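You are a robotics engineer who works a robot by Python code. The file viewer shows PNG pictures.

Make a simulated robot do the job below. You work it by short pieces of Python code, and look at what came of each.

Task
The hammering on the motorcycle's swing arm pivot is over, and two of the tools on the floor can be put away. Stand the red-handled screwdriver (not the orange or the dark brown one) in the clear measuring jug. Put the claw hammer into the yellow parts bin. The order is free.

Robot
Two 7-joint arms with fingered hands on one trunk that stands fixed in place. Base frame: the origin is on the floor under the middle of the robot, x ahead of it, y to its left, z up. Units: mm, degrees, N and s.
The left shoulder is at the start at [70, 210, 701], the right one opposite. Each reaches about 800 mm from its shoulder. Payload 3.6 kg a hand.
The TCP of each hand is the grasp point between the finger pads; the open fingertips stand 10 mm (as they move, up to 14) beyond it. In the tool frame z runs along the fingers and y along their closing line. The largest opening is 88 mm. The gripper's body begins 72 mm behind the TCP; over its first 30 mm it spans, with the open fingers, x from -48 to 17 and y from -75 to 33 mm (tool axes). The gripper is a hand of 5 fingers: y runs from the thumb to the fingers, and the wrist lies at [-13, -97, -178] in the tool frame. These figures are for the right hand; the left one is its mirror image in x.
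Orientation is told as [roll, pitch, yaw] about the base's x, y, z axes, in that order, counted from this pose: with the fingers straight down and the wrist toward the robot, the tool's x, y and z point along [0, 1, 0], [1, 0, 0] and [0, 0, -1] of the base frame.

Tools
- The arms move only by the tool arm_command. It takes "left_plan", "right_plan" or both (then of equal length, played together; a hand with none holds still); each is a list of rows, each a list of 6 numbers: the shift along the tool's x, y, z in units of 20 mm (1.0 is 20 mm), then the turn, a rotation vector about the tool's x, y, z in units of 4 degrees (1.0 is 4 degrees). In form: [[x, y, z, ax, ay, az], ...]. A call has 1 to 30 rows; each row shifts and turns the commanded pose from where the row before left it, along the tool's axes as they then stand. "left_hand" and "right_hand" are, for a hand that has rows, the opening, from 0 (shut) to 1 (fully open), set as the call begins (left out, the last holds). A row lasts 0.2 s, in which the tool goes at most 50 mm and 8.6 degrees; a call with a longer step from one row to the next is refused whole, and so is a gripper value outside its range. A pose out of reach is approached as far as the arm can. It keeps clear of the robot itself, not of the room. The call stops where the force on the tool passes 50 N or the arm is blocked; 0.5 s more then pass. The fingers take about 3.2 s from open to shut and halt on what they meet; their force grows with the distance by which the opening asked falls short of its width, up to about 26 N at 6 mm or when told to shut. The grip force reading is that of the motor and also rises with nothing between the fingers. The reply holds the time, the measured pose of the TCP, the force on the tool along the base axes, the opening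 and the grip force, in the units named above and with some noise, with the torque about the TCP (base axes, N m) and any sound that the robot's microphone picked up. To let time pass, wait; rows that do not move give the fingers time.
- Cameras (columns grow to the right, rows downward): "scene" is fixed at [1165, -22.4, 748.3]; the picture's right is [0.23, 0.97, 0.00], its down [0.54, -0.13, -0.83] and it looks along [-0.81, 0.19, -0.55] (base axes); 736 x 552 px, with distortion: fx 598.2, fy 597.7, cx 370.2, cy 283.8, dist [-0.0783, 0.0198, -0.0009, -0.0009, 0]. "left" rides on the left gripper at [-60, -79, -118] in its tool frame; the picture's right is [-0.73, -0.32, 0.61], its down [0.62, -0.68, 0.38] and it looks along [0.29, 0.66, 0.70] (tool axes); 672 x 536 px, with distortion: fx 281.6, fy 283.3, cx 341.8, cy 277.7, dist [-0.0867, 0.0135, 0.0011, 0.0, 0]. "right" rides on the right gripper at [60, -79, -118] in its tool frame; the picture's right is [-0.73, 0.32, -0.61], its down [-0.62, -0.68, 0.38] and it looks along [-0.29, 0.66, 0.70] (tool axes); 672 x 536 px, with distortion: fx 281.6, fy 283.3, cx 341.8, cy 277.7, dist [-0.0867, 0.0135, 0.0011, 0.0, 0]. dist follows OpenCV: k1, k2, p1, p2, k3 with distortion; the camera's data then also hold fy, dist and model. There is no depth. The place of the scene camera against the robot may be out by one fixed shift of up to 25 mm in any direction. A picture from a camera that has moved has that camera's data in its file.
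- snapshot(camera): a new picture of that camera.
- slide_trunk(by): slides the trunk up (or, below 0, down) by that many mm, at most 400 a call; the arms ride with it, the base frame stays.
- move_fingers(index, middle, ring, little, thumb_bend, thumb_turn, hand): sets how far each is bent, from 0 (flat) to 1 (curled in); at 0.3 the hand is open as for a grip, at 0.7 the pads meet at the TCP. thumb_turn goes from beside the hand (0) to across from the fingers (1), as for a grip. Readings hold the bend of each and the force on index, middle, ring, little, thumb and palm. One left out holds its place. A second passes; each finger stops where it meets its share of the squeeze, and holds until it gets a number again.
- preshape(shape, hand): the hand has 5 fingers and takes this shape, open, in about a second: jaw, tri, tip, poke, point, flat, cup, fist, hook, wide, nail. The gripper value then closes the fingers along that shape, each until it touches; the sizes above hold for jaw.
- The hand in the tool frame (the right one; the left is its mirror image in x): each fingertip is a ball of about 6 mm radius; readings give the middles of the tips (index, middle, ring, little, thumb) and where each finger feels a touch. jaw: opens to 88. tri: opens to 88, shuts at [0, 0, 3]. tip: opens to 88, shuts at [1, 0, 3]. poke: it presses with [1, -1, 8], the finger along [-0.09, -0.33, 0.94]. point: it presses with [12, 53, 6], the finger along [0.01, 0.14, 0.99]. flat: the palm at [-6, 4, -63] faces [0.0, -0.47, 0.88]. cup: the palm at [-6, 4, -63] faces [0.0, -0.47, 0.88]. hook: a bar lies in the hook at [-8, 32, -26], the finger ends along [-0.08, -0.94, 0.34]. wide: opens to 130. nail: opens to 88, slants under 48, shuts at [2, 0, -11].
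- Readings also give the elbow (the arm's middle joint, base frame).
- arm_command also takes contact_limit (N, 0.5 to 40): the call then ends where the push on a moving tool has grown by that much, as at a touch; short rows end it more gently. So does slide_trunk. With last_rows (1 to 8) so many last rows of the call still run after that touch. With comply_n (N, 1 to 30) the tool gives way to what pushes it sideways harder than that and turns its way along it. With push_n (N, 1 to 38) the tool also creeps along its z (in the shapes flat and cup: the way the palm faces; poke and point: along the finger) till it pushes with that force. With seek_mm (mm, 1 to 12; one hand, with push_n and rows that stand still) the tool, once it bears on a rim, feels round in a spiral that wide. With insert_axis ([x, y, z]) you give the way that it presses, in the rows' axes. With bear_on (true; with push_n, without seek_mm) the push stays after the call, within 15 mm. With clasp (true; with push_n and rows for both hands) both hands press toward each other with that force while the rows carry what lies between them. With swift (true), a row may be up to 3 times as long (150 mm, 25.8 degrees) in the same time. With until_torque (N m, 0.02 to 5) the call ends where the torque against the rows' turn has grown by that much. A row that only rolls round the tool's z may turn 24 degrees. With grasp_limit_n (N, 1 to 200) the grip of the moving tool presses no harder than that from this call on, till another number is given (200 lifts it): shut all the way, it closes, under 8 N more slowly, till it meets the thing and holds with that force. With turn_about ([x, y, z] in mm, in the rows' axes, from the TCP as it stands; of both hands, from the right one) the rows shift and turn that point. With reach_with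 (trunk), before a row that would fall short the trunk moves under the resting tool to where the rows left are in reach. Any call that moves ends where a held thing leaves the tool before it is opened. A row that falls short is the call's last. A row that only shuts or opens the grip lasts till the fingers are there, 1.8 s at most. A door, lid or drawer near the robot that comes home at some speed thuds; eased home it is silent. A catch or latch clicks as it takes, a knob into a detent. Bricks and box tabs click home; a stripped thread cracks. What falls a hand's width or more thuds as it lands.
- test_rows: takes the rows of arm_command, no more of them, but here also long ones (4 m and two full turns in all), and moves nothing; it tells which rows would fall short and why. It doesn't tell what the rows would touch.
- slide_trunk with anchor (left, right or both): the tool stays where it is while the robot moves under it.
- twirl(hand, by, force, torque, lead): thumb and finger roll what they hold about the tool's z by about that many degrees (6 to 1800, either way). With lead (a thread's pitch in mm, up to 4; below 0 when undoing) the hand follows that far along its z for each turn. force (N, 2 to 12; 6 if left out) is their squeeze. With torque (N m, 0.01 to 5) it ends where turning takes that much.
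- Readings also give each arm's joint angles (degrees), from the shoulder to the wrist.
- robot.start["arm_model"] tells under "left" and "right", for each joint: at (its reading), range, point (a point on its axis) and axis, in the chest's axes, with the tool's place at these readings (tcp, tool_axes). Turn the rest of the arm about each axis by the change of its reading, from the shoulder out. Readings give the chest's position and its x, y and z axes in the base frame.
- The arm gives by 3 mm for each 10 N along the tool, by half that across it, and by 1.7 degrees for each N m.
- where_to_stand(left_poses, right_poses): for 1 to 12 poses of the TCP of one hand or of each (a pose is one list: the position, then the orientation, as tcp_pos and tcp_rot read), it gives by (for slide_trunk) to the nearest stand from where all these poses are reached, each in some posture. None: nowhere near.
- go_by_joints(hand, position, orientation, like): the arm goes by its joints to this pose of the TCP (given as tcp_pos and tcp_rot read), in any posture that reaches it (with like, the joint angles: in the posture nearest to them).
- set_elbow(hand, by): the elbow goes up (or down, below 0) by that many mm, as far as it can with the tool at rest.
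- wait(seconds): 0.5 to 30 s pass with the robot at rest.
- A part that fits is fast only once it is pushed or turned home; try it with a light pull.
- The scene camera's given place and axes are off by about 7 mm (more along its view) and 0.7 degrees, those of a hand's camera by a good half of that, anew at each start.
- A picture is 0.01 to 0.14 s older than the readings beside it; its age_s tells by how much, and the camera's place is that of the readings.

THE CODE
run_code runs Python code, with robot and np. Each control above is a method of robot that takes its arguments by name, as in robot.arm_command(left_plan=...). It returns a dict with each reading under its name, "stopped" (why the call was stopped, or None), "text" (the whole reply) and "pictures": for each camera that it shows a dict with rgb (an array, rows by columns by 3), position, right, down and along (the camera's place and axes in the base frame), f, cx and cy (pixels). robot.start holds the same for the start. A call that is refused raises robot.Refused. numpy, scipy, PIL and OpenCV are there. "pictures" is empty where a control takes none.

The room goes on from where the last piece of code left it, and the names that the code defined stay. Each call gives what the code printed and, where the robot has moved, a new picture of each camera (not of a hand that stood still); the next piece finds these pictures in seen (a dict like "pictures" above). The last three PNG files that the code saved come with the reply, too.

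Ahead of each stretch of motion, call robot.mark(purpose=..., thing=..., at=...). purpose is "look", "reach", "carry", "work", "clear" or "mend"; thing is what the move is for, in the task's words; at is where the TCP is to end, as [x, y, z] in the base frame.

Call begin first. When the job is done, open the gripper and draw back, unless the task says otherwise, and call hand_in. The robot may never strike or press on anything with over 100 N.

Request:
begin()

```text
The code runs in /workdir/runs/start0.
t: 0.0
left_tcp_pos: [339.4, 418.9, 371.9]
left_tcp_rot: [-0.1, 0.1, 0.1]
left_force: [0.5, -0.6, -0.7]
left_ft_torque: [0.03, 0.0, -0.03]
left_gripper_width: 87.8
left_gripper_force: 0.0
left_shape: jaw
left_bend: [0.3, 0.3, 0.3, 0.3, 0.3, 0.97]
left_finger forces: [0.0, 0.1, 0.1, 0.0, 0.0, 0.0]
left_fingertips: [[-4.6, 49.0, 2.1], [9.4, 50.4, 2.9], [22.8, 50.2, -0.2], [35.7, 48.8, -16.0], [0.4, -50.1, 0.4]]
left_joint angles: [39.3, 105.5, -82.3, 127.6, 24.4, -23.9, 69.6]
left_elbow: [38.1, 514.2, 748.8]
right_tcp_pos: [516.9, 73.8, 449.3]
right_tcp_rot: [0.0, 0.1, 0.1]
right_force: [0.9, 0.0, -0.2]
right_ft_torque: [-0.05, 0.01, -0.01]
right_gripper_width: 88.0
right_gripper_force: 0.0
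right_shape: jaw
right_bend: [0.3, 0.3, 0.3, 0.3, 0.3, 0.97]
right_finger forces: [0.0, 0.0, 0.1, 0.0, 0.0, 0.0]
right_fingertips: [[4.8, 49.5, 2.5], [-9.3, 49.6, 3.6], [-22.6, 51.0, -0.4], [-35.6, 47.9, -16.0], [-0.2, -50.2, 0.5]]
right_joint angles: [95.5, 6.0, -109.3, 95.0, -124.8, 73.2, -80.3]
right_elbow: [378.0, -216.1, 720.2]
trunk travel left (down, up): [-237.0, 703.0]
chest position: [1.1, 1.4, 702.2]
chest axes: [[1.0, 0.0004, -0.0021], [-0.0004, 1.0, -0.0018], [0.0021, 0.0018, 1.0]]
at 0 s; pictures: scene, right, left
```

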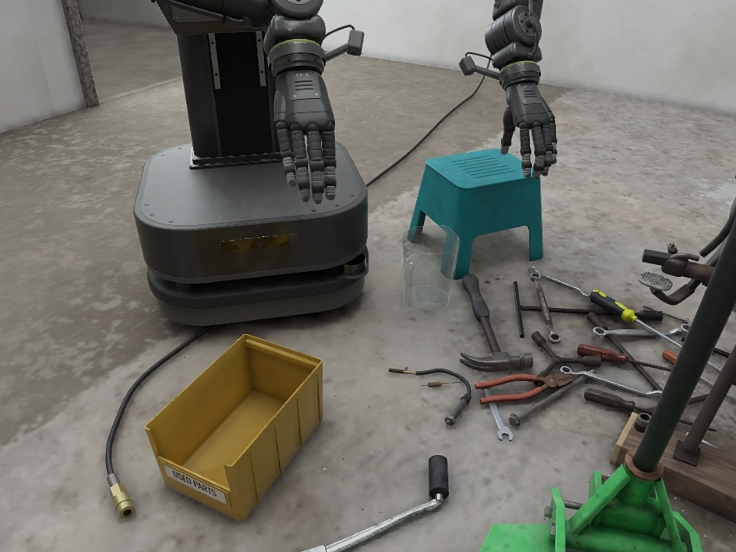

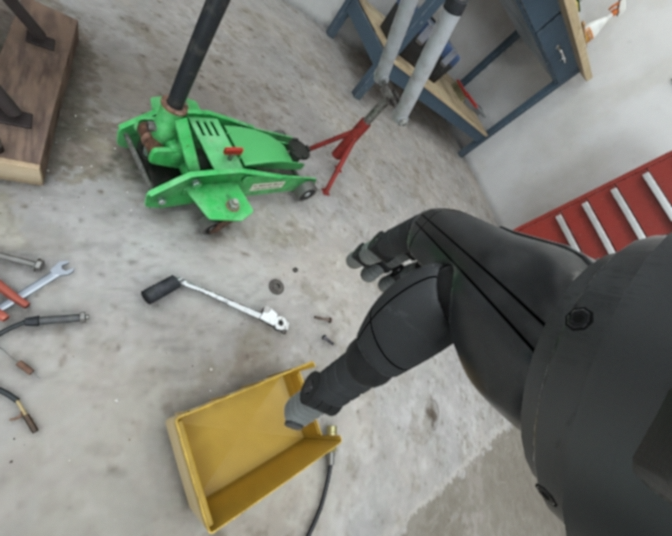

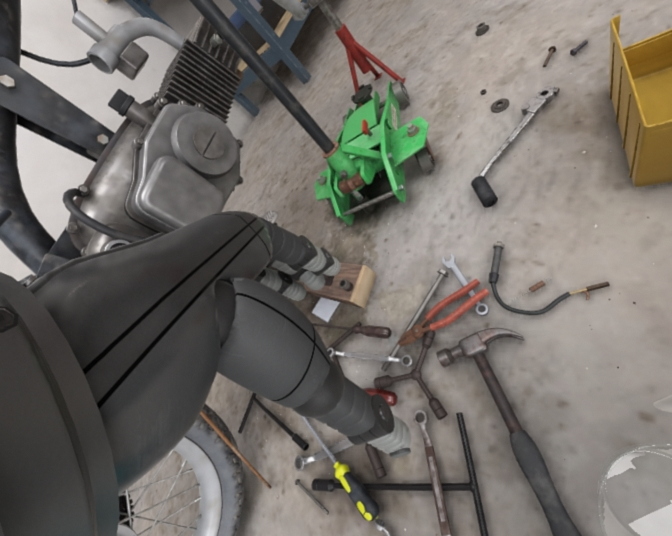

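```python
import cv2, json
from PIL import Image
S=robot.start
print(S.keys())
for k,p in S['pictures'].items():
    print(k,{a:(np.round(b,4).tolist() if not isinstance(b,str) else b) for a,b in p.items() if a!='rgb'})
print(json.dumps(S['arm_model'],default=lambda o:np.round(o,3).tolist()))
def crop(p,box,s,name):
    rgb=p['rgb'] if isinstance(p,dict) else p
    x0,y0,x1,y1=box
    im=cv2.resize(np.ascontiguousarray(rgb[y0:y1,x0:x1]),None,fx=s,fy=s,interpolation=cv2.INTER_CUBIC)
    im=im.copy()
    st=20 if (x1-x0)>120 else 10
    for x in range((x0//st+1)*st,x1,st):
        X=int((x-x0+0.5)*s); cv2.line(im,(X,0),(X,8),(255,255,0),1); cv2.putText(im,str(x),(X-12,20),0,0.35,(255,255,0),1)
    for y in range((y0//st+1)*st,y1,st):
        Y=int((y-y0+0.5)*s); cv2.line(im,(0,Y),(8,Y),(255,255,0),1); cv2.putText(im,str(y),(10,Y+4),0,0.35,(255,255,0),1)
    Image.fromarray(im).save(name)
P0=S['pictures']
crop(P0['scene'],(380,200,736,470),3.5,'a.png')
crop(P0['left'],(280,230,672,536),3,'b.png')
crop(P0['scene'],(540,290,736,430),6,'c.png')
```

```text
dict_keys(['stopped', 'text', 't', 'left_tcp_pos', 'left_tcp_rot', 'left_force', 'left_ft_torque', 'left_gripper_width', 'left_gripper_force', 'left_shape', 'left_bend', 'left_finger forces', 'left_fingertips', 'left_joint angles', 'left_elbow', 'right_tcp_pos', 'right_tcp_rot', 'right_force', 'right_ft_torque', 'right_gripper_width', 'right_gripper_force', 'right_shape', 'right_bend', 'right_finger forces', 'right_fingertips', 'right_joint angles', 'right_elbow', 'trunk travel left (down, up)', 'chest position', 'chest axes', 'pictures', 'arm_model'])
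scene {'position': [1165.0, -22.4, 748.3], 'right': [0.2281, 0.9736, 0.0], 'down': [0.5374, -0.1259, -0.8339], 'along': [-0.8119, 0.1902, -0.5519], 'f': 598.2, 'cx': 370.2, 'cy': 283.8, 'fy': 597.7, 'dist': [-0.0783, 0.0198, -0.0009, -0.0009, 0.0], 'model': 'radial', 'age_s': 0.109}
right {'position': [437.6, 132.0, 568.9], 'right': [0.3257, -0.7243, 0.6077], 'down': [-0.6806, -0.6258, -0.381], 'along': [0.6562, -0.2895, -0.6968], 'f': 281.6, 'cx': 341.8, 'cy': 277.7, 'fy': 283.3, 'dist': [-0.0867, 0.0135, 0.0011, 0.0, 0.0], 'model': 'radial', 'age_s': 0.104}
left {'position': [260.3, 357.7, 489.8], 'right': [-0.3232, -0.7277, -0.6049], 'down': [-0.6827, 0.622, -0.3834], 'along': [0.6553, 0.2891, -0.6979], 'f': 281.6, 'cx': 341.8, 'cy': 277.7, 'fy': 283.3, 'dist': [-0.0867, 0.0135, 0.0011, 0.0, 0.0], 'model': 'radial', 'age_s': 0.11}
{"left": {"at": [39.3, 105.48, -82.34, 127.63, 24.35, -23.9, 69.59], "range": [[-66.0, 170.0], [-23.0, 147.0], [-147.0, 147.0], [2.0, 144.0], [-164.0, 164.0], [-81.0, 81.0], [-172.0, 172.0]], "point": [[68.5, 141.1, 0.5], [68.5, 209.1, 0.7], [52.9, 297.7, 19.8], [37.2, 512.3, 45.4], [107.9, 504.0, -21.4], [239.7, 429.2, -148.9], [272.9, 429.3, -192.7]], "axis": [[0.0, -1.0, -0.0018], [0.7725, -0.0011, 0.635], [0.1695, -0.9634, -0.2079], [-0.6841, 0.0368, -0.7285], [-0.6653, 0.3779, 0.6439], [-0.7465, -0.3479, -0.5672], [-0.6043, -0.0021, 0.7967]], "slides": [false, false, false, false, false, false, false], "tcp": [337.1, 417.1, -326.5], "tool_axes": [[-0.0005, 1.0, 0.0022], [1.0, 0.0005, 0.0032], [0.0032, 0.0022, -1.0]]}, "right": {"at": [95.54, 6.05, -109.31, 95.0, -124.84, 73.23, -80.27], "range": [[-66.0, 170.0], [-23.0, 147.0], [-147.0, 147.0], [2.0, 144.0], [-164.0, 164.0], [-81.0, 81.0], [-172.0, 172.0]], "point": [[68.5, -143.6, 0.0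], [68.5, -211.5, -0.1], [159.6, -221.2, 8.9], [375.9, -216.6, 20.7], [409.1, -129.2, -7.6], [418.0, 57.9, -71.9], [451.2, 58.0, -115.7]], "axis": [[0.0, -1.0, -0.0018], [0.0986, 0.0017, -0.9951], [0.9896, -0.1055, 0.0979], [-0.0584, 0.3272, 0.9431], [0.0448, 0.9447, -0.325], [-0.7852, -0.1678, -0.596], [0.6042, 0.0027, -0.7968]], "slides": [false, false, false, false, false, false, false], "tcp": [515.4, 71.1, -249.4], "tool_axes": [[-0.0007, 1.0, 0.0029], [1.0, 0.0007, 0.003], [0.003, 0.0029, -1.0]]}}
at 0 s; pictures: a.png, b.png, c.png
```

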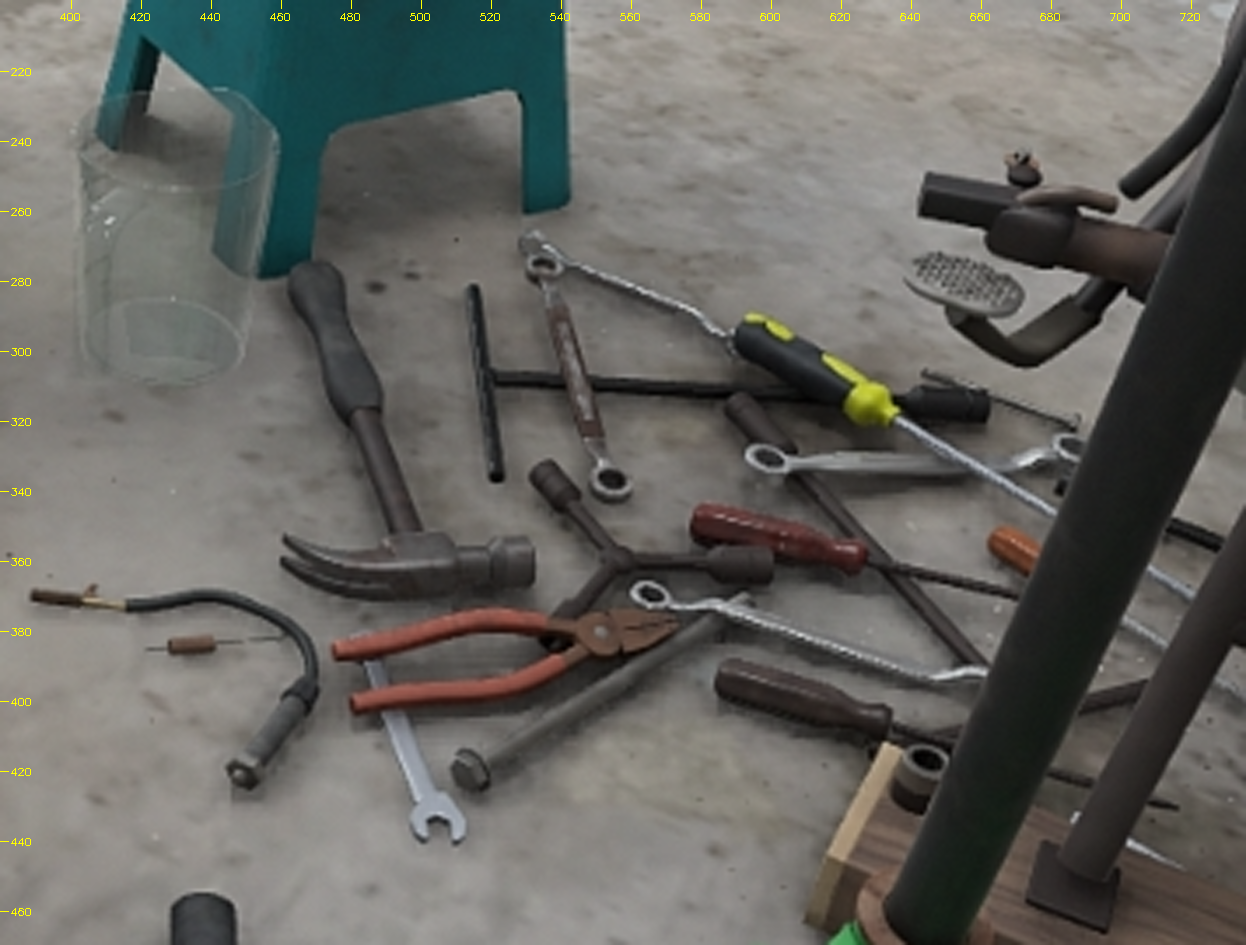

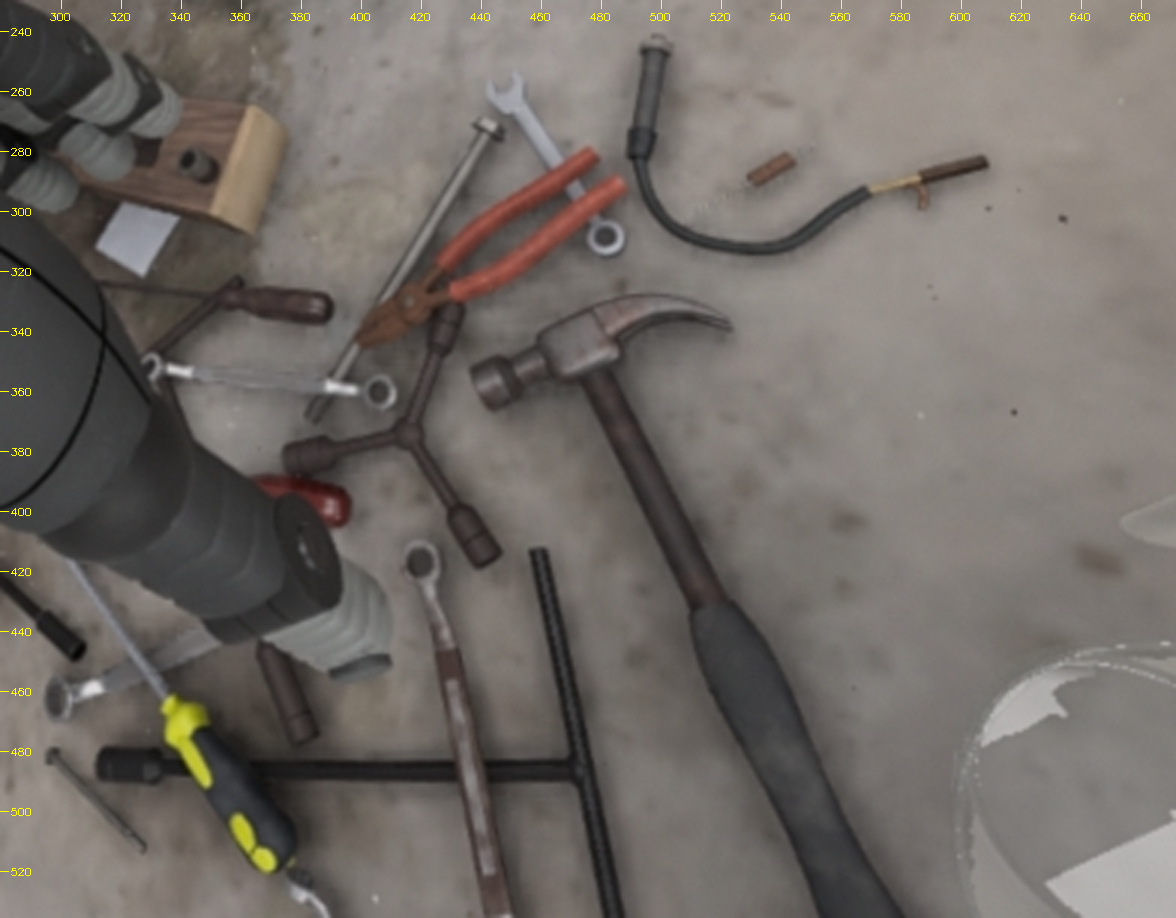

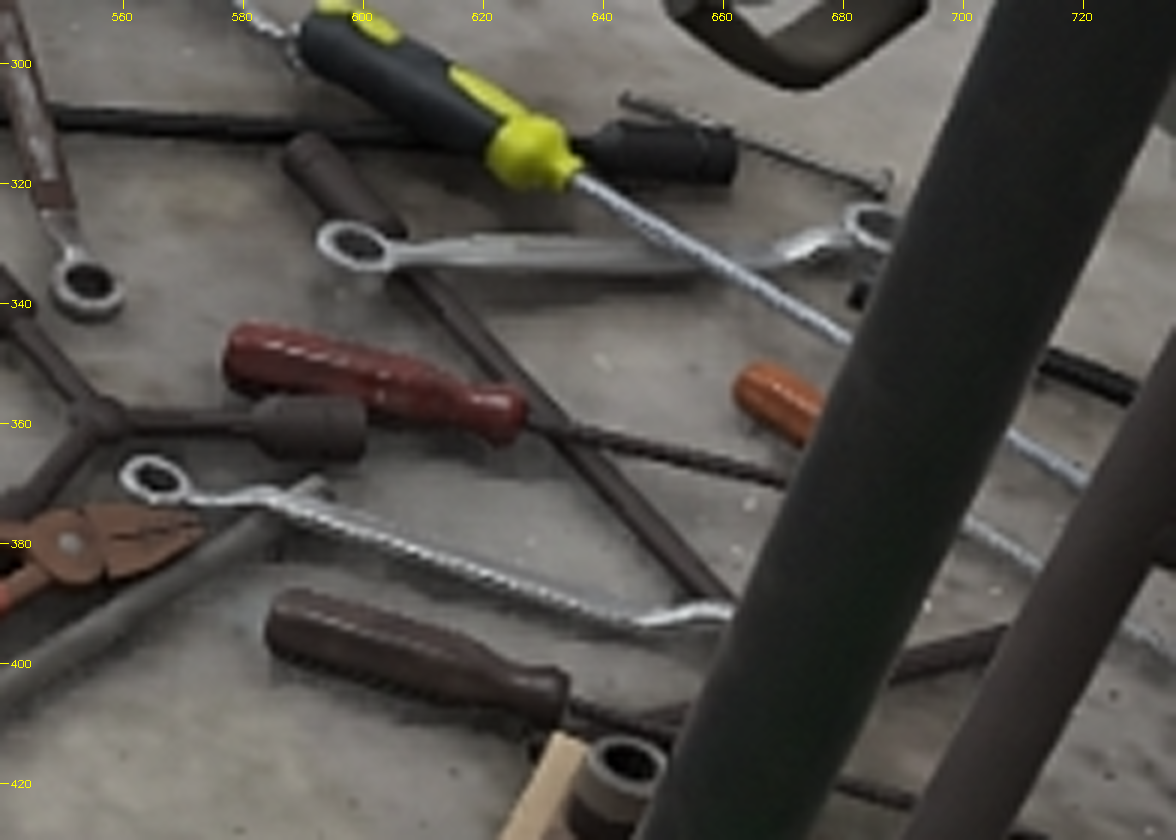

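```python
from scipy.spatial.transform import Rotation as Rot
np.set_printoptions(precision=1,suppress=True)
def K(p): return np.array([[p['f'],0,p['cx']],[0,p['fy'],p['cy']],[0,0,1.]])
def Rc(p): return np.array([p['right'],p['down'],p['along']],float).T
def ray(p,uv):
    n=cv2.undistortPointsIter(np.array([[uv]],float),K(p),np.array(p['dist'],float),None,None,(3,100,1e-9))[0,0]
    d=Rc(p)@np.array([n[0],n[1],1]); return np.array(p['position'],float),d/np.linalg.norm(d)
def onz(p,uv,z=0):
    o,d=ray(p,uv); return o+d*(z-o[2])/d[2]
def proj(p,X):
    X=np.atleast_2d(np.array(X,float)); c=(X-np.array(p['position']))@Rc(p)
    return cv2.projectPoints(c,np.zeros(3),np.zeros(3),K(p),np.array(p['dist'],float))[0][:,0]
def tri(*obs):
    A=np.zeros((3,3));b=np.zeros(3);rs=[]
    for p,uv in obs:
        o,d=ray(p,uv);M=np.eye(3)-np.outer(d,d);A+=M;b+=M@o;rs.append((o,M))
    X=np.linalg.solve(A,b); return X,np.array([np.linalg.norm(M@(X-o)) for o,M in rs])
sc,le,ri=P0['scene'],P0['left'],P0['right']
pairs={'Yhub':((556.5,359),(416,375)),'ring1':((554,336.5),(420,417)),'ring2':((565.3,369.3),(406,360)),'plier pivot':((551,380),(416.5,330)),
'bolthead':((514,419),(442.5,272.5)),'clawtip':((460.5,356.5),(523,338)),'hamface':((532,360),(440,359)),'grip start':((484,316),(517,431)),
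'redend':((578,349),(396,399)),'brownend':((585,393.5),(390,333)),'Tend':((521.5,336),(459,413)),'Tjoin':((519,307),(473,486)),'cap':((434,384),(536.5,285.5)),'wire end':((388.5,370),(608.5,283.5)),'Ysock':((600,361),(375,382)),'yellowneck':((635,319),(336,462)),'wr':((504.5,434),(448,259))}
for k,(a,b) in pairs.items():
    print(k,*tri((sc,a),(le,b)),onz(sc,a,10),onz(le,b,10))
crop(sc,(130,320,340,535),5,'a.png')
crop(ri,(150,340,360,536),5,'b.png')
crop(sc,(385,210,480,320),9,'c.png')
```

```text
Yhub [418.7 508.4  17.2] [2.7 2.7] [411.1 516.7  10. ] [420.1 508.   10. ]
ring1 [357.8 535.   19. ] [2.3 2.3] [347.5 544.6  10. ] [358.9 536.   10. ]
ring2 [449.9 510.6  18.2] [1.9 1.9] [441.7 518.8  10. ] [452.4 511.2  10. ]
plier pivot [479.9 463.8  28.9] [2.2 2.2] [461.8 479.1  10. ] [487.9 466.   10. ]
bolthead [544.5 366.   21.6] [1. 1.] [534.7 373.2  10. ] [551.1 365.2  10. ]
clawtip [374.1 334.7  22.2] [1. 1.] [361.2 341.6  10. ] [376.6 333.1  10. ]
hamface [416.9 457.3  23.8] [3.1 3.1] [402.6 469.9  10. ] [420.3 457.2  10. ]
grip start [278.9 417.4  33.1] [2.5 2.5] [250.8 434.3  10. ] [278.8 418.   10. ]
redend [402.9 561.6  17.7] [3.4 3.4] [394.1 571.9  10. ] [403.9 561.4  10. ]
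brownend [513.5 515.   15.2] [2.6 2.6] [508.6 521.8  10. ] [515.  514.1  10. ]
Tend [335.2 476.9  14. ] [2. 2.] [330.7 481.8  10. ] [335.1 475.9  10. ]
Tjoin [246.4 511.5  16.5] [2.7 2.7] [238.1 519.3  10. ] [245.4 510.9  10. ]
cap [427.2 267.1  15.5] [0.2 0.2] [421.6 269.   10. ] [429.2 266.2  10. ]
wire end [371.3 198.2  14.2] [0.3 0.3] [366.5 199.2  10. ] [372.3 197.1  10. ]
Ysock [447.5 583.2  20.7] [2.3 2.3] [436.3 595.1  10. ] [450.8 585.8  10. ]
yellowneck [359.6 713.6  30.6] [3. 3.] [334.8 739.1  10. ] [363.2 725.8  10. ]
wr [564.9 341.9  13.7] [0.4 0.4] [561.9 344.1  10. ] [567.1 341.4  10. ]
at 0 s; pictures: a.png, b.png, c.png
```

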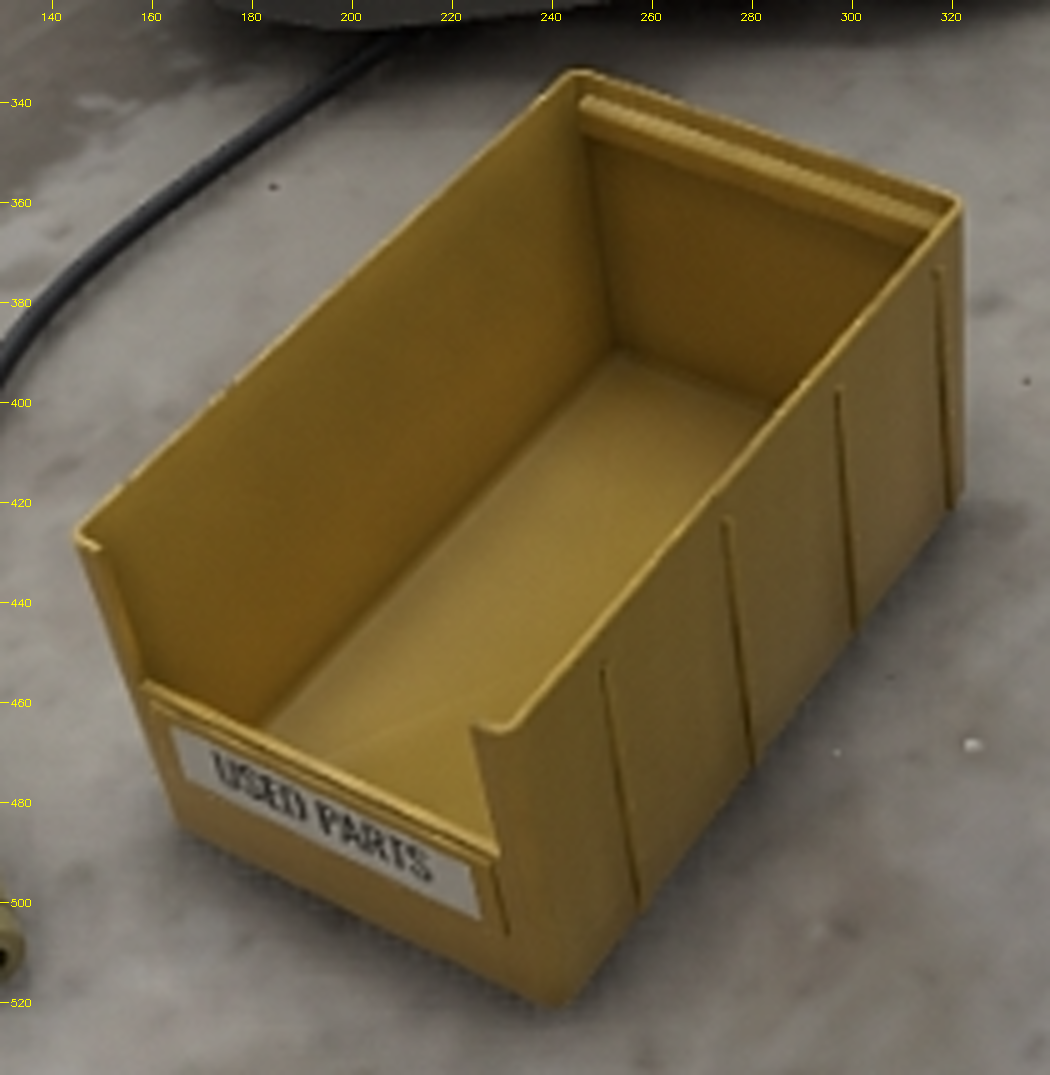

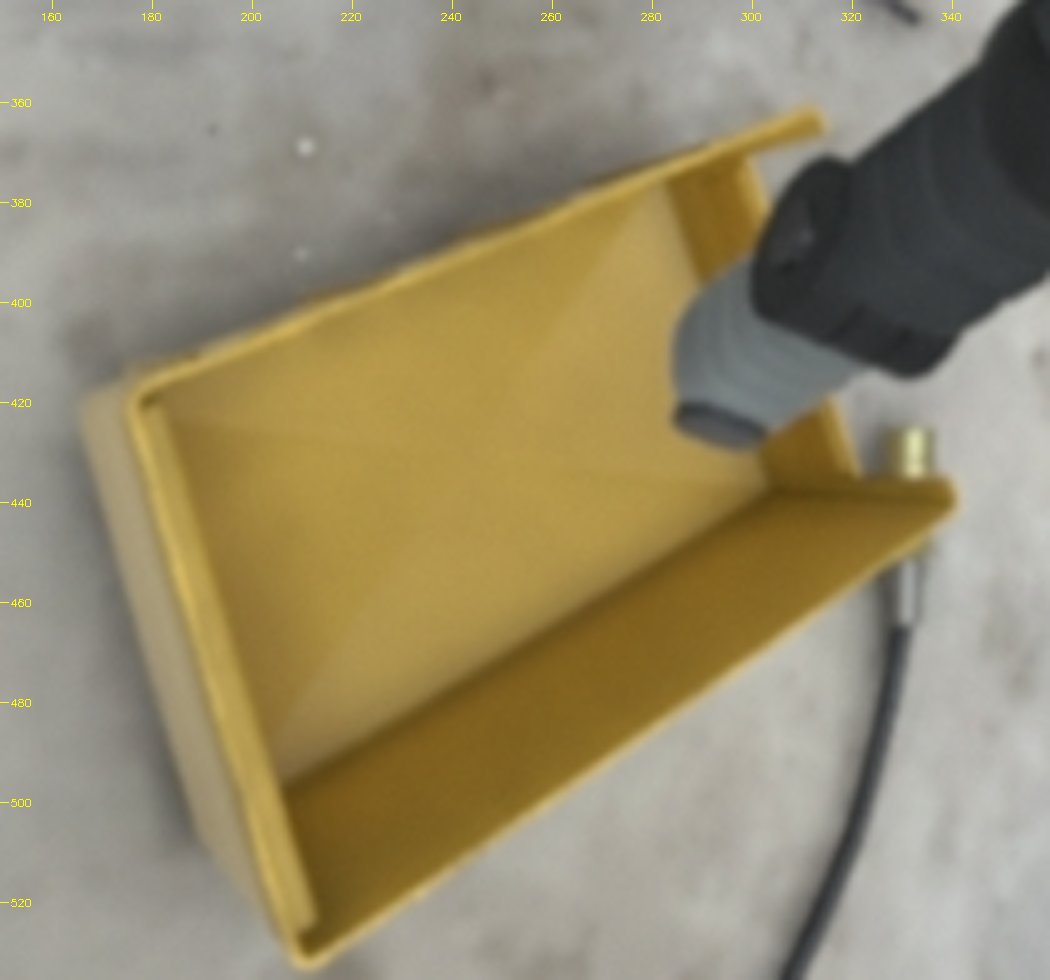

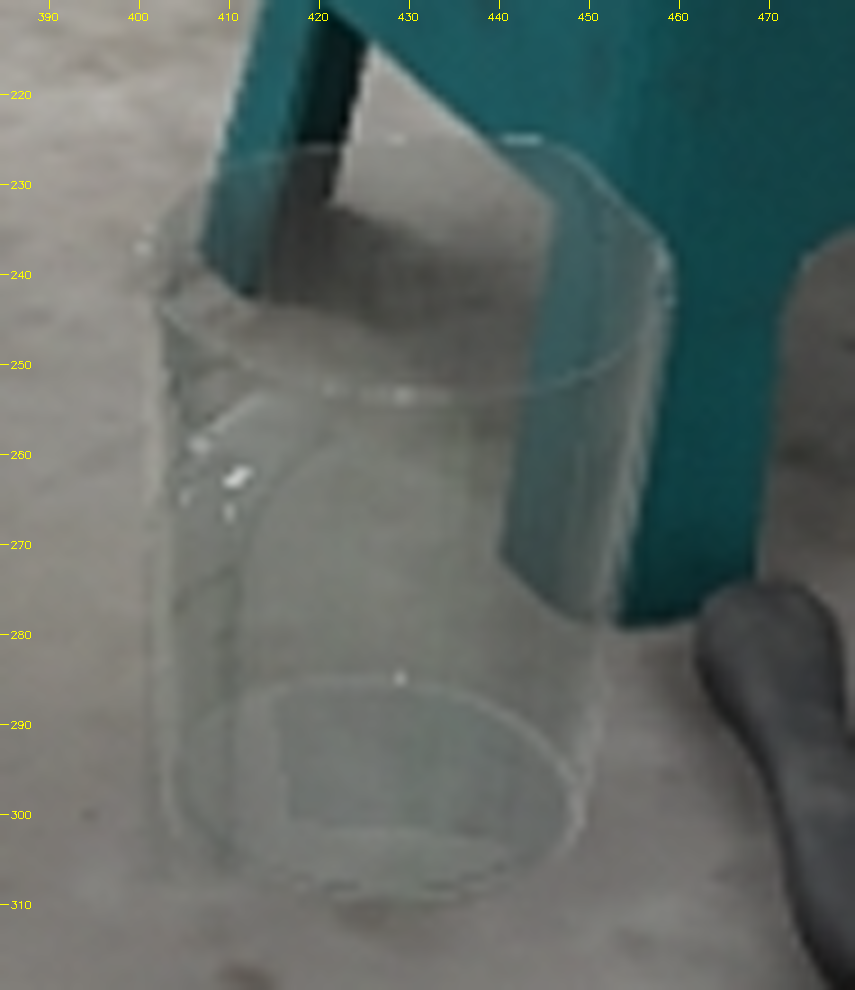

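```python
crop(ri,(0,230,350,450),3.5,'a.png')
crop(le,(440,0,672,230),4.5,'b.png')
crop(sc,(260,60,580,230),4,'c.png')
```

```text
at 0 s; pictures: a.png, b.png, c.png
```

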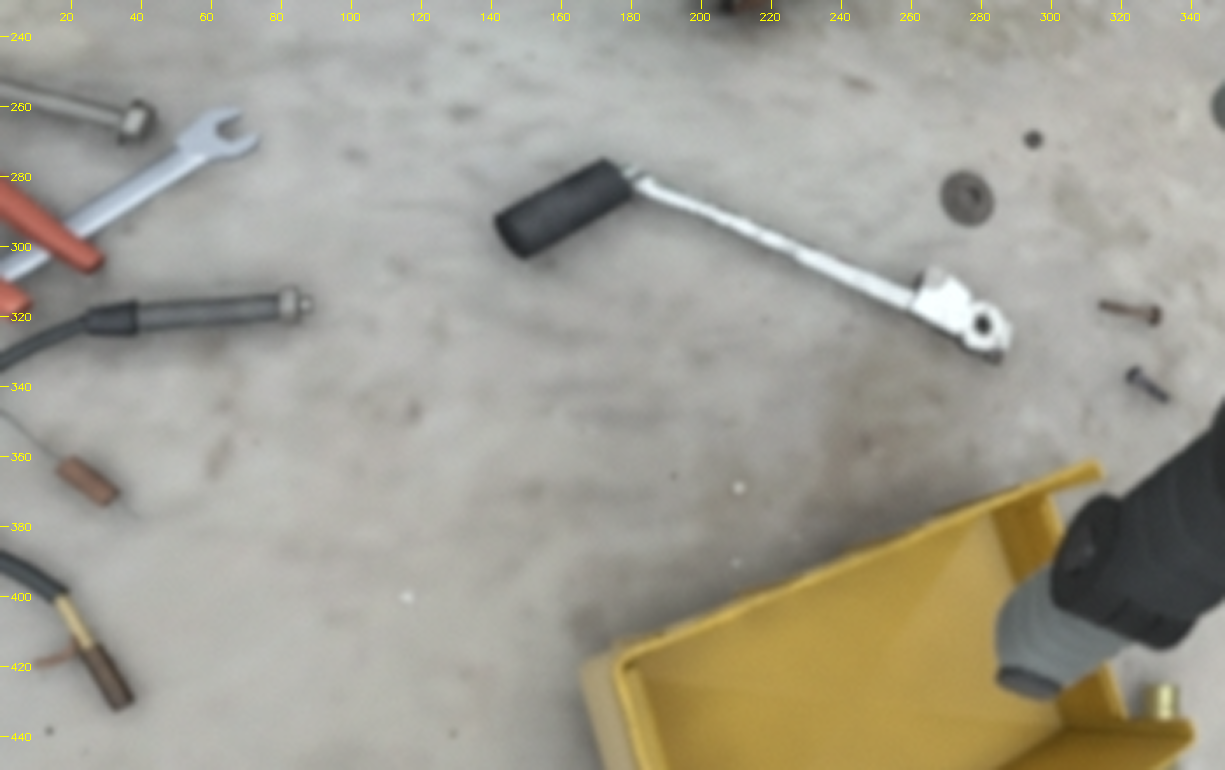

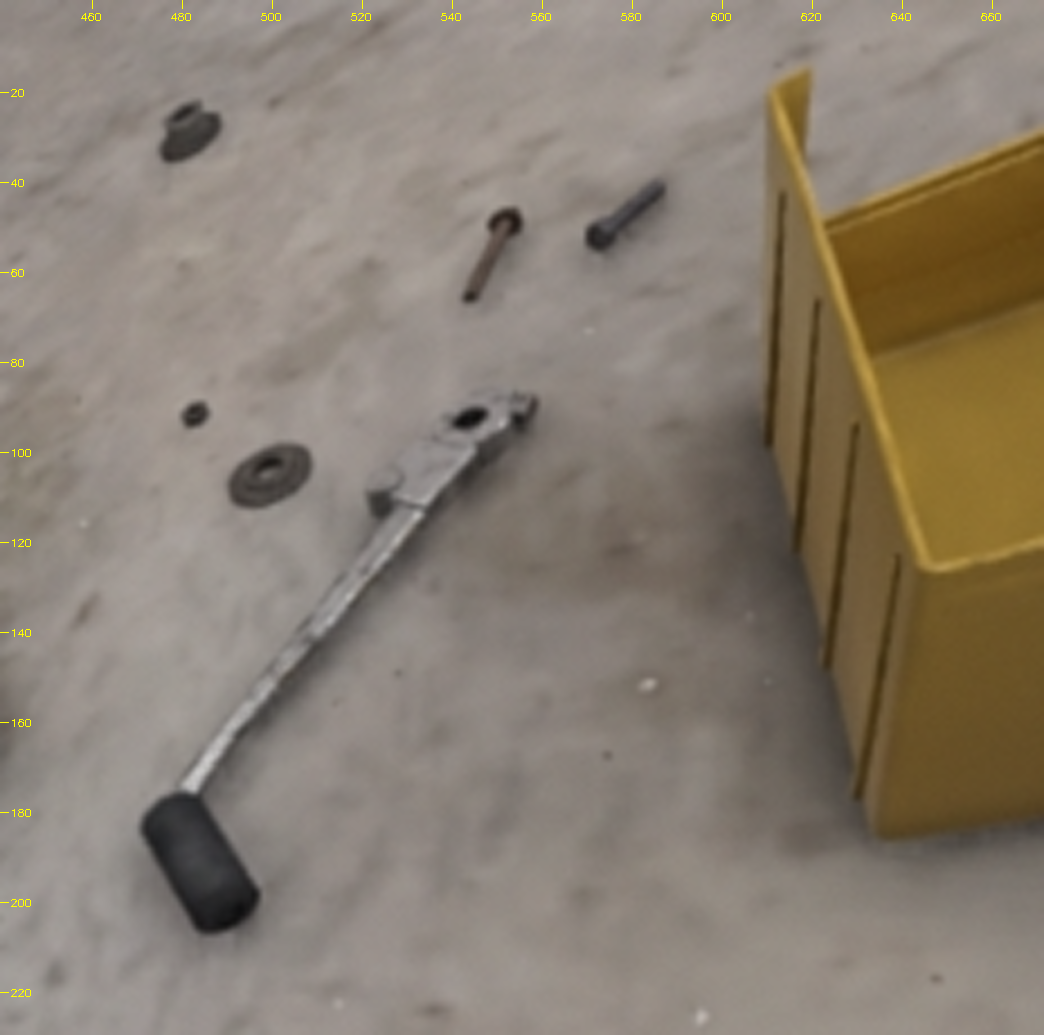

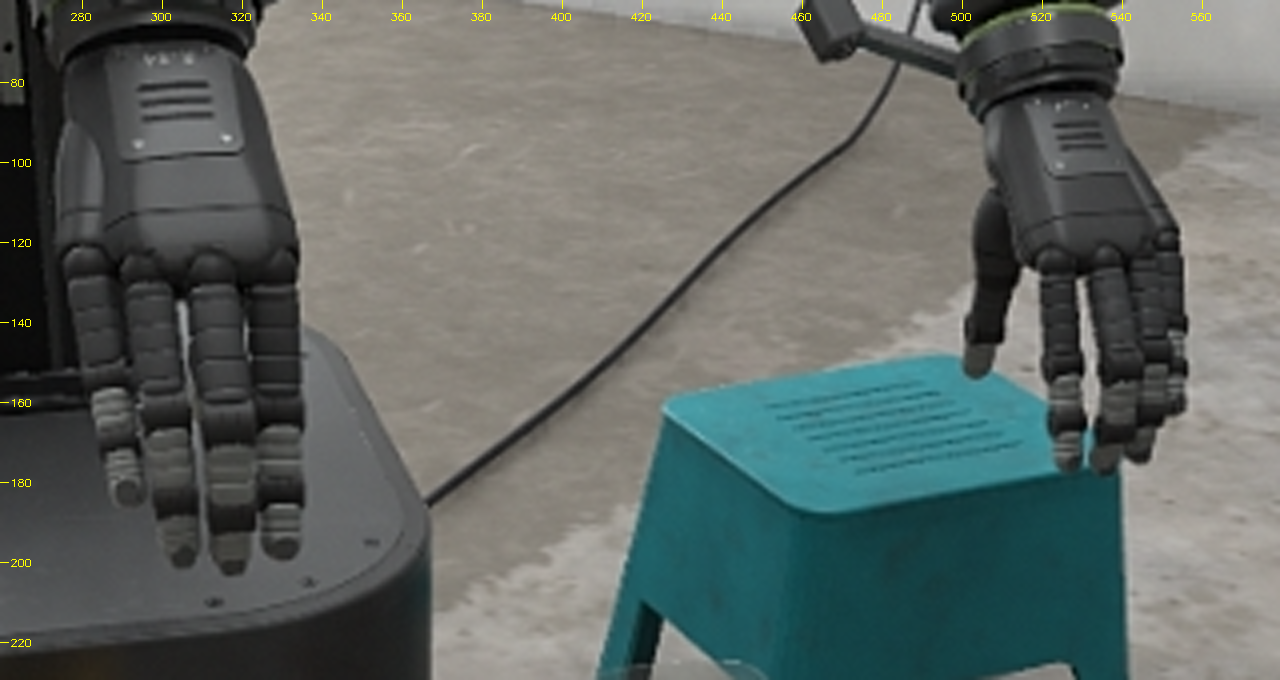

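```python
from scipy.optimize import least_squares
R0=np.array([[0,1,0],[1,0,0],[0,0,-1.]]).T
def Rt(rpy): return Rot.from_euler('xyz',rpy,degrees=True).as_matrix()@R0
def rpy_of(R): return Rot.from_matrix(R@R0.T).as_euler('xyz',degrees=True)
def tips(r,h): return np.array(r[h+'_tcp_pos'])+np.array(r[h+'_fingertips'])@Rt(r[h+'_tcp_rot']).T
print(proj(sc,tips(S,'right')),proj(sc,tips(S,'left')))
print(proj(le,tips(S,'left')),proj(ri,tips(S,'right')))
VIEWS={'s':('scene',sc),'l':('left',le),'r':('right',ri)}
OBS={k:{'s':a,'l':b} for k,(a,b) in pairs.items() if k not in('hamface','redend','brownend','Ysock','grip start','yellowneck')}
OBS['bolthead']['r']=(38.5,264.5); OBS['cap']['r']=(24.5,367); OBS['wire end']['r']=(35,431); OBS['wr']['r']=(62,267.5);OBS['wr']['s']=(504.3,433);OBS['wr']['l']=(448.5,259.5)
OBS['speck1']={'s':(324,468.5),'l':(583.5,151.5),'r':(210.7,369)}
OBS['speck2']={'l':(595.3,225.5),'r':(116,400.2)}
OBS['speck3']={'s':(334.8,395.8),'l':(647.6,216.8),'r':(129,439)}
OBS['speck4']={'l':(633.7,302.3),'r':(13.6,438.3)}
OBS['washer']={'l':(499.3,104.7),'r':(276,286)}
OBS['nut']={'l':(482.8,91.4),'r':(294.8,269.3)}
OBS['hole']={'l':(544,92.2),'r':(280.5,322.2)}
OBS['binA']={'s':(321.5,360),'l':(645.5,125),'r':(176.5,419)}
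OBS['binB']={'s':(245,333.7),'r':(210.5,532.5)}
OBS['binC']={'s':(145,426.5),'r':(340.5,439.5)}
OBS['binD']={'s':(231,465.5),'l':(611,20),'r':(311.5,361.5)}
OBS['pl1']={'s':(475,385.5),'l':(487.5,290.5),'r':(7,317.5)}
OBS['pl2']={'s':(480.3,400.7),'l':(478.3,280.7),'r':(27.5,305.5)}
ZK={'speck1':(0,.5),'speck2':(0,.5),'speck3':(0,.5),'speck4':(0,.5),'washer':(2,1.5),'nut':(3,2),'cap':(5,1.5),'wire end':(3.5,1.5),'wr':(4,3),'Tend':(5,2)}
FIX=[('s',tips(S,'right')[0],(329.8,194)),('s',tips(S,'right')[1],(317,198)),('s',tips(S,'right')[2],(304.5,196.3)),('s',tips(S,'right')[3],(291.3,180.8)),
('s',tips(S,'left')[0],(526.7,173.3)),('s',tips(S,'left')[1],(535.5,174)),('s',tips(S,'left')[4],(504,150))]
CAMS=['scene','left','right']
def fixcam(p,c):
    q=dict(p);R=Rc(p);q['position']=np.array(p['position'])+R@c[:3];R=R@Rot.from_rotvec(np.radians(c[3:])).as_matrix()
    q['right'],q['down'],q['along']=R.T;return q
def bundle(verbose=True):
    names=list(OBS);X0=[tri(*[(VIEWS[v][1],uv) for v,uv in OBS[n].items()])[0] for n in names]
    hv=[v for v in VIEWS if VIEWS[v][0]!='scene']
    def un(x):
        C={c:x[6*i:6*i+6] for i,c in enumerate(CAMS)};X=x[18:18+3*len(names)].reshape(-1,3);E=x[18+3*len(names):].reshape(-1,6)
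        V={v:fixcam(p,C[c]+(E[hv.index(v)] if v in hv else 0)) for v,(c,p) in VIEWS.items()}
        return C,X,E,V
    def res(x):
        C,X,E,V=un(x);r=[]
        for v in V:
            idx=[i for i,n in enumerate(names) if v in OBS[n]]
            if idx: r+=list(((proj(V[v],X[idx])-np.array([OBS[names[i]][v] for i in idx]))/0.6).ravel())
        for i,n in enumerate(names):
            if n in ZK:r.append((X[i,2]-ZK[n][0])/ZK[n][1])
        for v,Xk,uv in FIX:r+=list((proj(V[v],Xk)[0]-uv)/1.2)
        r+=list(C['scene']/[14,14,14,.5,.5,.5])
        for c in CAMS[1:]:r+=list(C[c]/[2.5,2.5,3,.3,.3,.3])
        r+=list((E/[.5,.5,.5,.08,.08,.08]).ravel())
        return np.array(r)
    s=least_squares(res,np.r_[np.zeros(18),np.ravel(X0),np.zeros(6*len(hv))],loss='soft_l1')
    C,X,E,V=un(s.x)
    if verbose:
        print('rms',np.sqrt(np.mean(s.fun**2)));[print(c,np.round(C[c],2).tolist()) for c in C]
        for n,x in zip(names,X):print(n,x,[round(float(np.linalg.norm(proj(V[v],x)[0]-uv)),1) for v,uv in OBS[n].items()])
    return C,dict(zip(names,X)),V
C,X,V=bundle()
s_,l_,r_=V['s'],V['l'],V['r']
for k,(a,b) in pairs.items():
    if k not in OBS: print(k,*tri((s_,a),(l_,b)))
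```

```text
[[336.3 210.1]
 [323.9 212.3]
 [312.2 210.9]
 [299.3 198.1]
 [317.8 174.4]] [[529.8 183.1]
 [538.3 183.1]
 [546.3 180.5]
 [554.9 170.1]
 [506.4 158.3]]
[[326.5 268.2]
 [311.9 280.6]
 [295.2 291.4]
 [265.1 296.4]
 [381.8 425.6]] [[351.4 265.9]
 [365.3 279.8]
 [383.4 288.4]
 [412.7 295.5]
 [293.4 422.3]]
rms 2.6919340552275073
scene [12.62, 21.29, 4.08, 0.4, -0.37, -0.31]
left [-0.63, 0.1, 8.23, 0.02, -0.26, 0.29]
right [-0.06, 1.19, -2.64, -0.28, 0.01, -0.31]
Yhub [425.9 513.1   8.7] [0.2, 0.2]
ring1 [364.5 539.8  10.5] [0.2, 0.2]
ring2 [457.3 515.2  10. ] [0.2, 0.2]
plier pivot [487.7 468.5  20.3] [0.2, 0.2]
bolthead [552.9 370.4  12.4] [0.2, 0.1, 0.3]
clawtip [381.3 339.3  11.4] [0.1, 0.1]
Tend [341.9 481.8   4.8] [0.2, 0.1]
Tjoin [252.1 516.5   7. ] [0.1, 0.0]
cap [434.3 272.1   5. ] [0.5, 0.5, 0.5]
wire end [378.4 203.    3.3] [0.4, 0.2, 0.3]
wr [571.1 347.3   5. ] [0.4, 0.4, 0.6]
speck1 [573.2  52.5  -0. ] [0.1, 0.1, 0.2]
speck2 [456.8 147.1   0.1] [0.4, 0.3]
speck3 [421.1  96.1   0. ] [0.2, 0.2, 0.1]
speck4 [344.  199.4  -0.1] [1.5, 20.7]
washer [805.   36.7   2.4] [0.3, 0.3]
nut [879.1  21.5   3.4] [0.2, 0.2]
hole [728.6 -13.6  16.7] [0.1, 0.1]
binA [467.7  70.8 125. ] [0.2, 0.3, 0.8]
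binB [375.9 -42.5 126.1] [0.6, 0.4]
binC [ 556.2 -186.   126. ] [0.2, 0.3]
binD [645.8 -73.1 123. ] [0.3, 0.2, 0.2]
pl1 [470.9 332.7  20.1] [0.4, 0.8, 0.6]
pl2 [498.4 332.6  10.3] [0.4, 0.3, 0.3]
hamface [424.2 462.   14.7] [1.1 1.1]
grip start [284.9 422.4  22.3] [0.8 0.8]
redend [409.8 566.1   9.9] [0.6 0.6]
brownend [521.1 519.4   7.5] [0.3 0.3]
Ysock [454.6 587.4  13.4] [0.6 0.6]
yellowneck [366.2 716.6  25.1] [0.8 0.8]
at 0 s; pictures: none, as the robot has not moved
```

```python
OBS['speck4']['l']=(609.3,299)
C,X,V=bundle()
s_,l_,r_=V['s'],V['l'],V['r']
def overlay(p,pts,box,s,name,rad=None,lines=None):
    crop(p,box,s,name);im=np.array(Image.open(name));x0,y0=box[:2]
    f=lambda uv:(int((uv[0]-x0+.5)*s),int((uv[1]-y0+.5)*s))
    for X_ in pts:
        uv=proj(p,X_)[0];cv2.circle(im,f(uv),2,(0,255,0),-1)
        if rad: cv2.circle(im,f(uv),int(s*p['f']*rad/np.dot(X_-p['position'],p['along'])),(0,255,0),1)
    for L in (lines or []):
        U=proj(p,L)
        for a,b in zip(U[:-1],U[1:]):cv2.line(im,f(a),f(b),(255,0,255),1)
    Image.fromarray(im).save(name)
overlay(l_,tips(S,'left'),(240,220,440,470),4,'a.png',6)
overlay(r_,tips(S,'right'),(240,220,440,470),4,'b.png',6)
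overlay(s_,np.r_[tips(S,'left'),tips(S,'right')],(260,110,580,230),4,'c.png',6)
```

```text
rms 0.45979782926966317
scene [12.73, 21.07, 3.56, 0.37, -0.38, -0.32]
left [-0.68, 0.08, 7.63, -0.0, -0.3, 0.26]
right [-0.21, 1.57, -2.57, -0.2, 0.04, -0.3]
Yhub [425.8 513.5   8.3] [0.1, 0.1]
ring1 [364.3 540.2  10.1] [0.3, 0.2]
ring2 [457.3 515.6   9.6] [0.2, 0.2]
plier pivot [487.7 468.8  20. ] [0.1, 0.1]
bolthead [553.2 370.5  12.3] [0.3, 0.2, 0.3]
clawtip [381.3 339.4  11.1] [0.1, 0.1]
Tend [341.7 482.1   4.4] [0.2, 0.1]
Tjoin [251.7 516.9   6.3] [0.1, 0.0]
cap [434.6 272.1   4.8] [0.4, 0.4, 0.3]
wire end [378.7 202.9   3.1] [0.3, 0.3, 0.4]
wr [571.5 347.4   4.9] [0.4, 0.3, 0.5]
speck1 [573.7  52.5  -0. ] [0.1, 0.1, 0.2]
speck2 [457.2 147.    0. ] [0.2, 0.2]
speck3 [421.5  96.    0. ] [0.1, 0.0, 0.1]
speck4 [362.3 216.8  -0. ] [0.0, 0.0]
washer [805.7  36.8   2.4] [0.3, 0.3]
nut [879.9  21.6   3.4] [0.2, 0.2]
hole [729.1 -13.6  16.7] [0.1, 0.1]
binA [468.   70.7 125. ] [0.2, 0.3, 0.6]
binB [376.4 -42.4 126.1] [0.6, 0.4]
binC [ 556.6 -186.1  125.9] [0.3, 0.3]
binD [646.2 -73.2 123.1] [0.2, 0.2, 0.2]
pl1 [471.3 332.8  19.9] [0.5, 1.0, 0.7]
pl2 [498.7 332.7  10. ] [0.4, 0.4, 0.4]
at 0 s; pictures: a.png, b.png, c.png
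```

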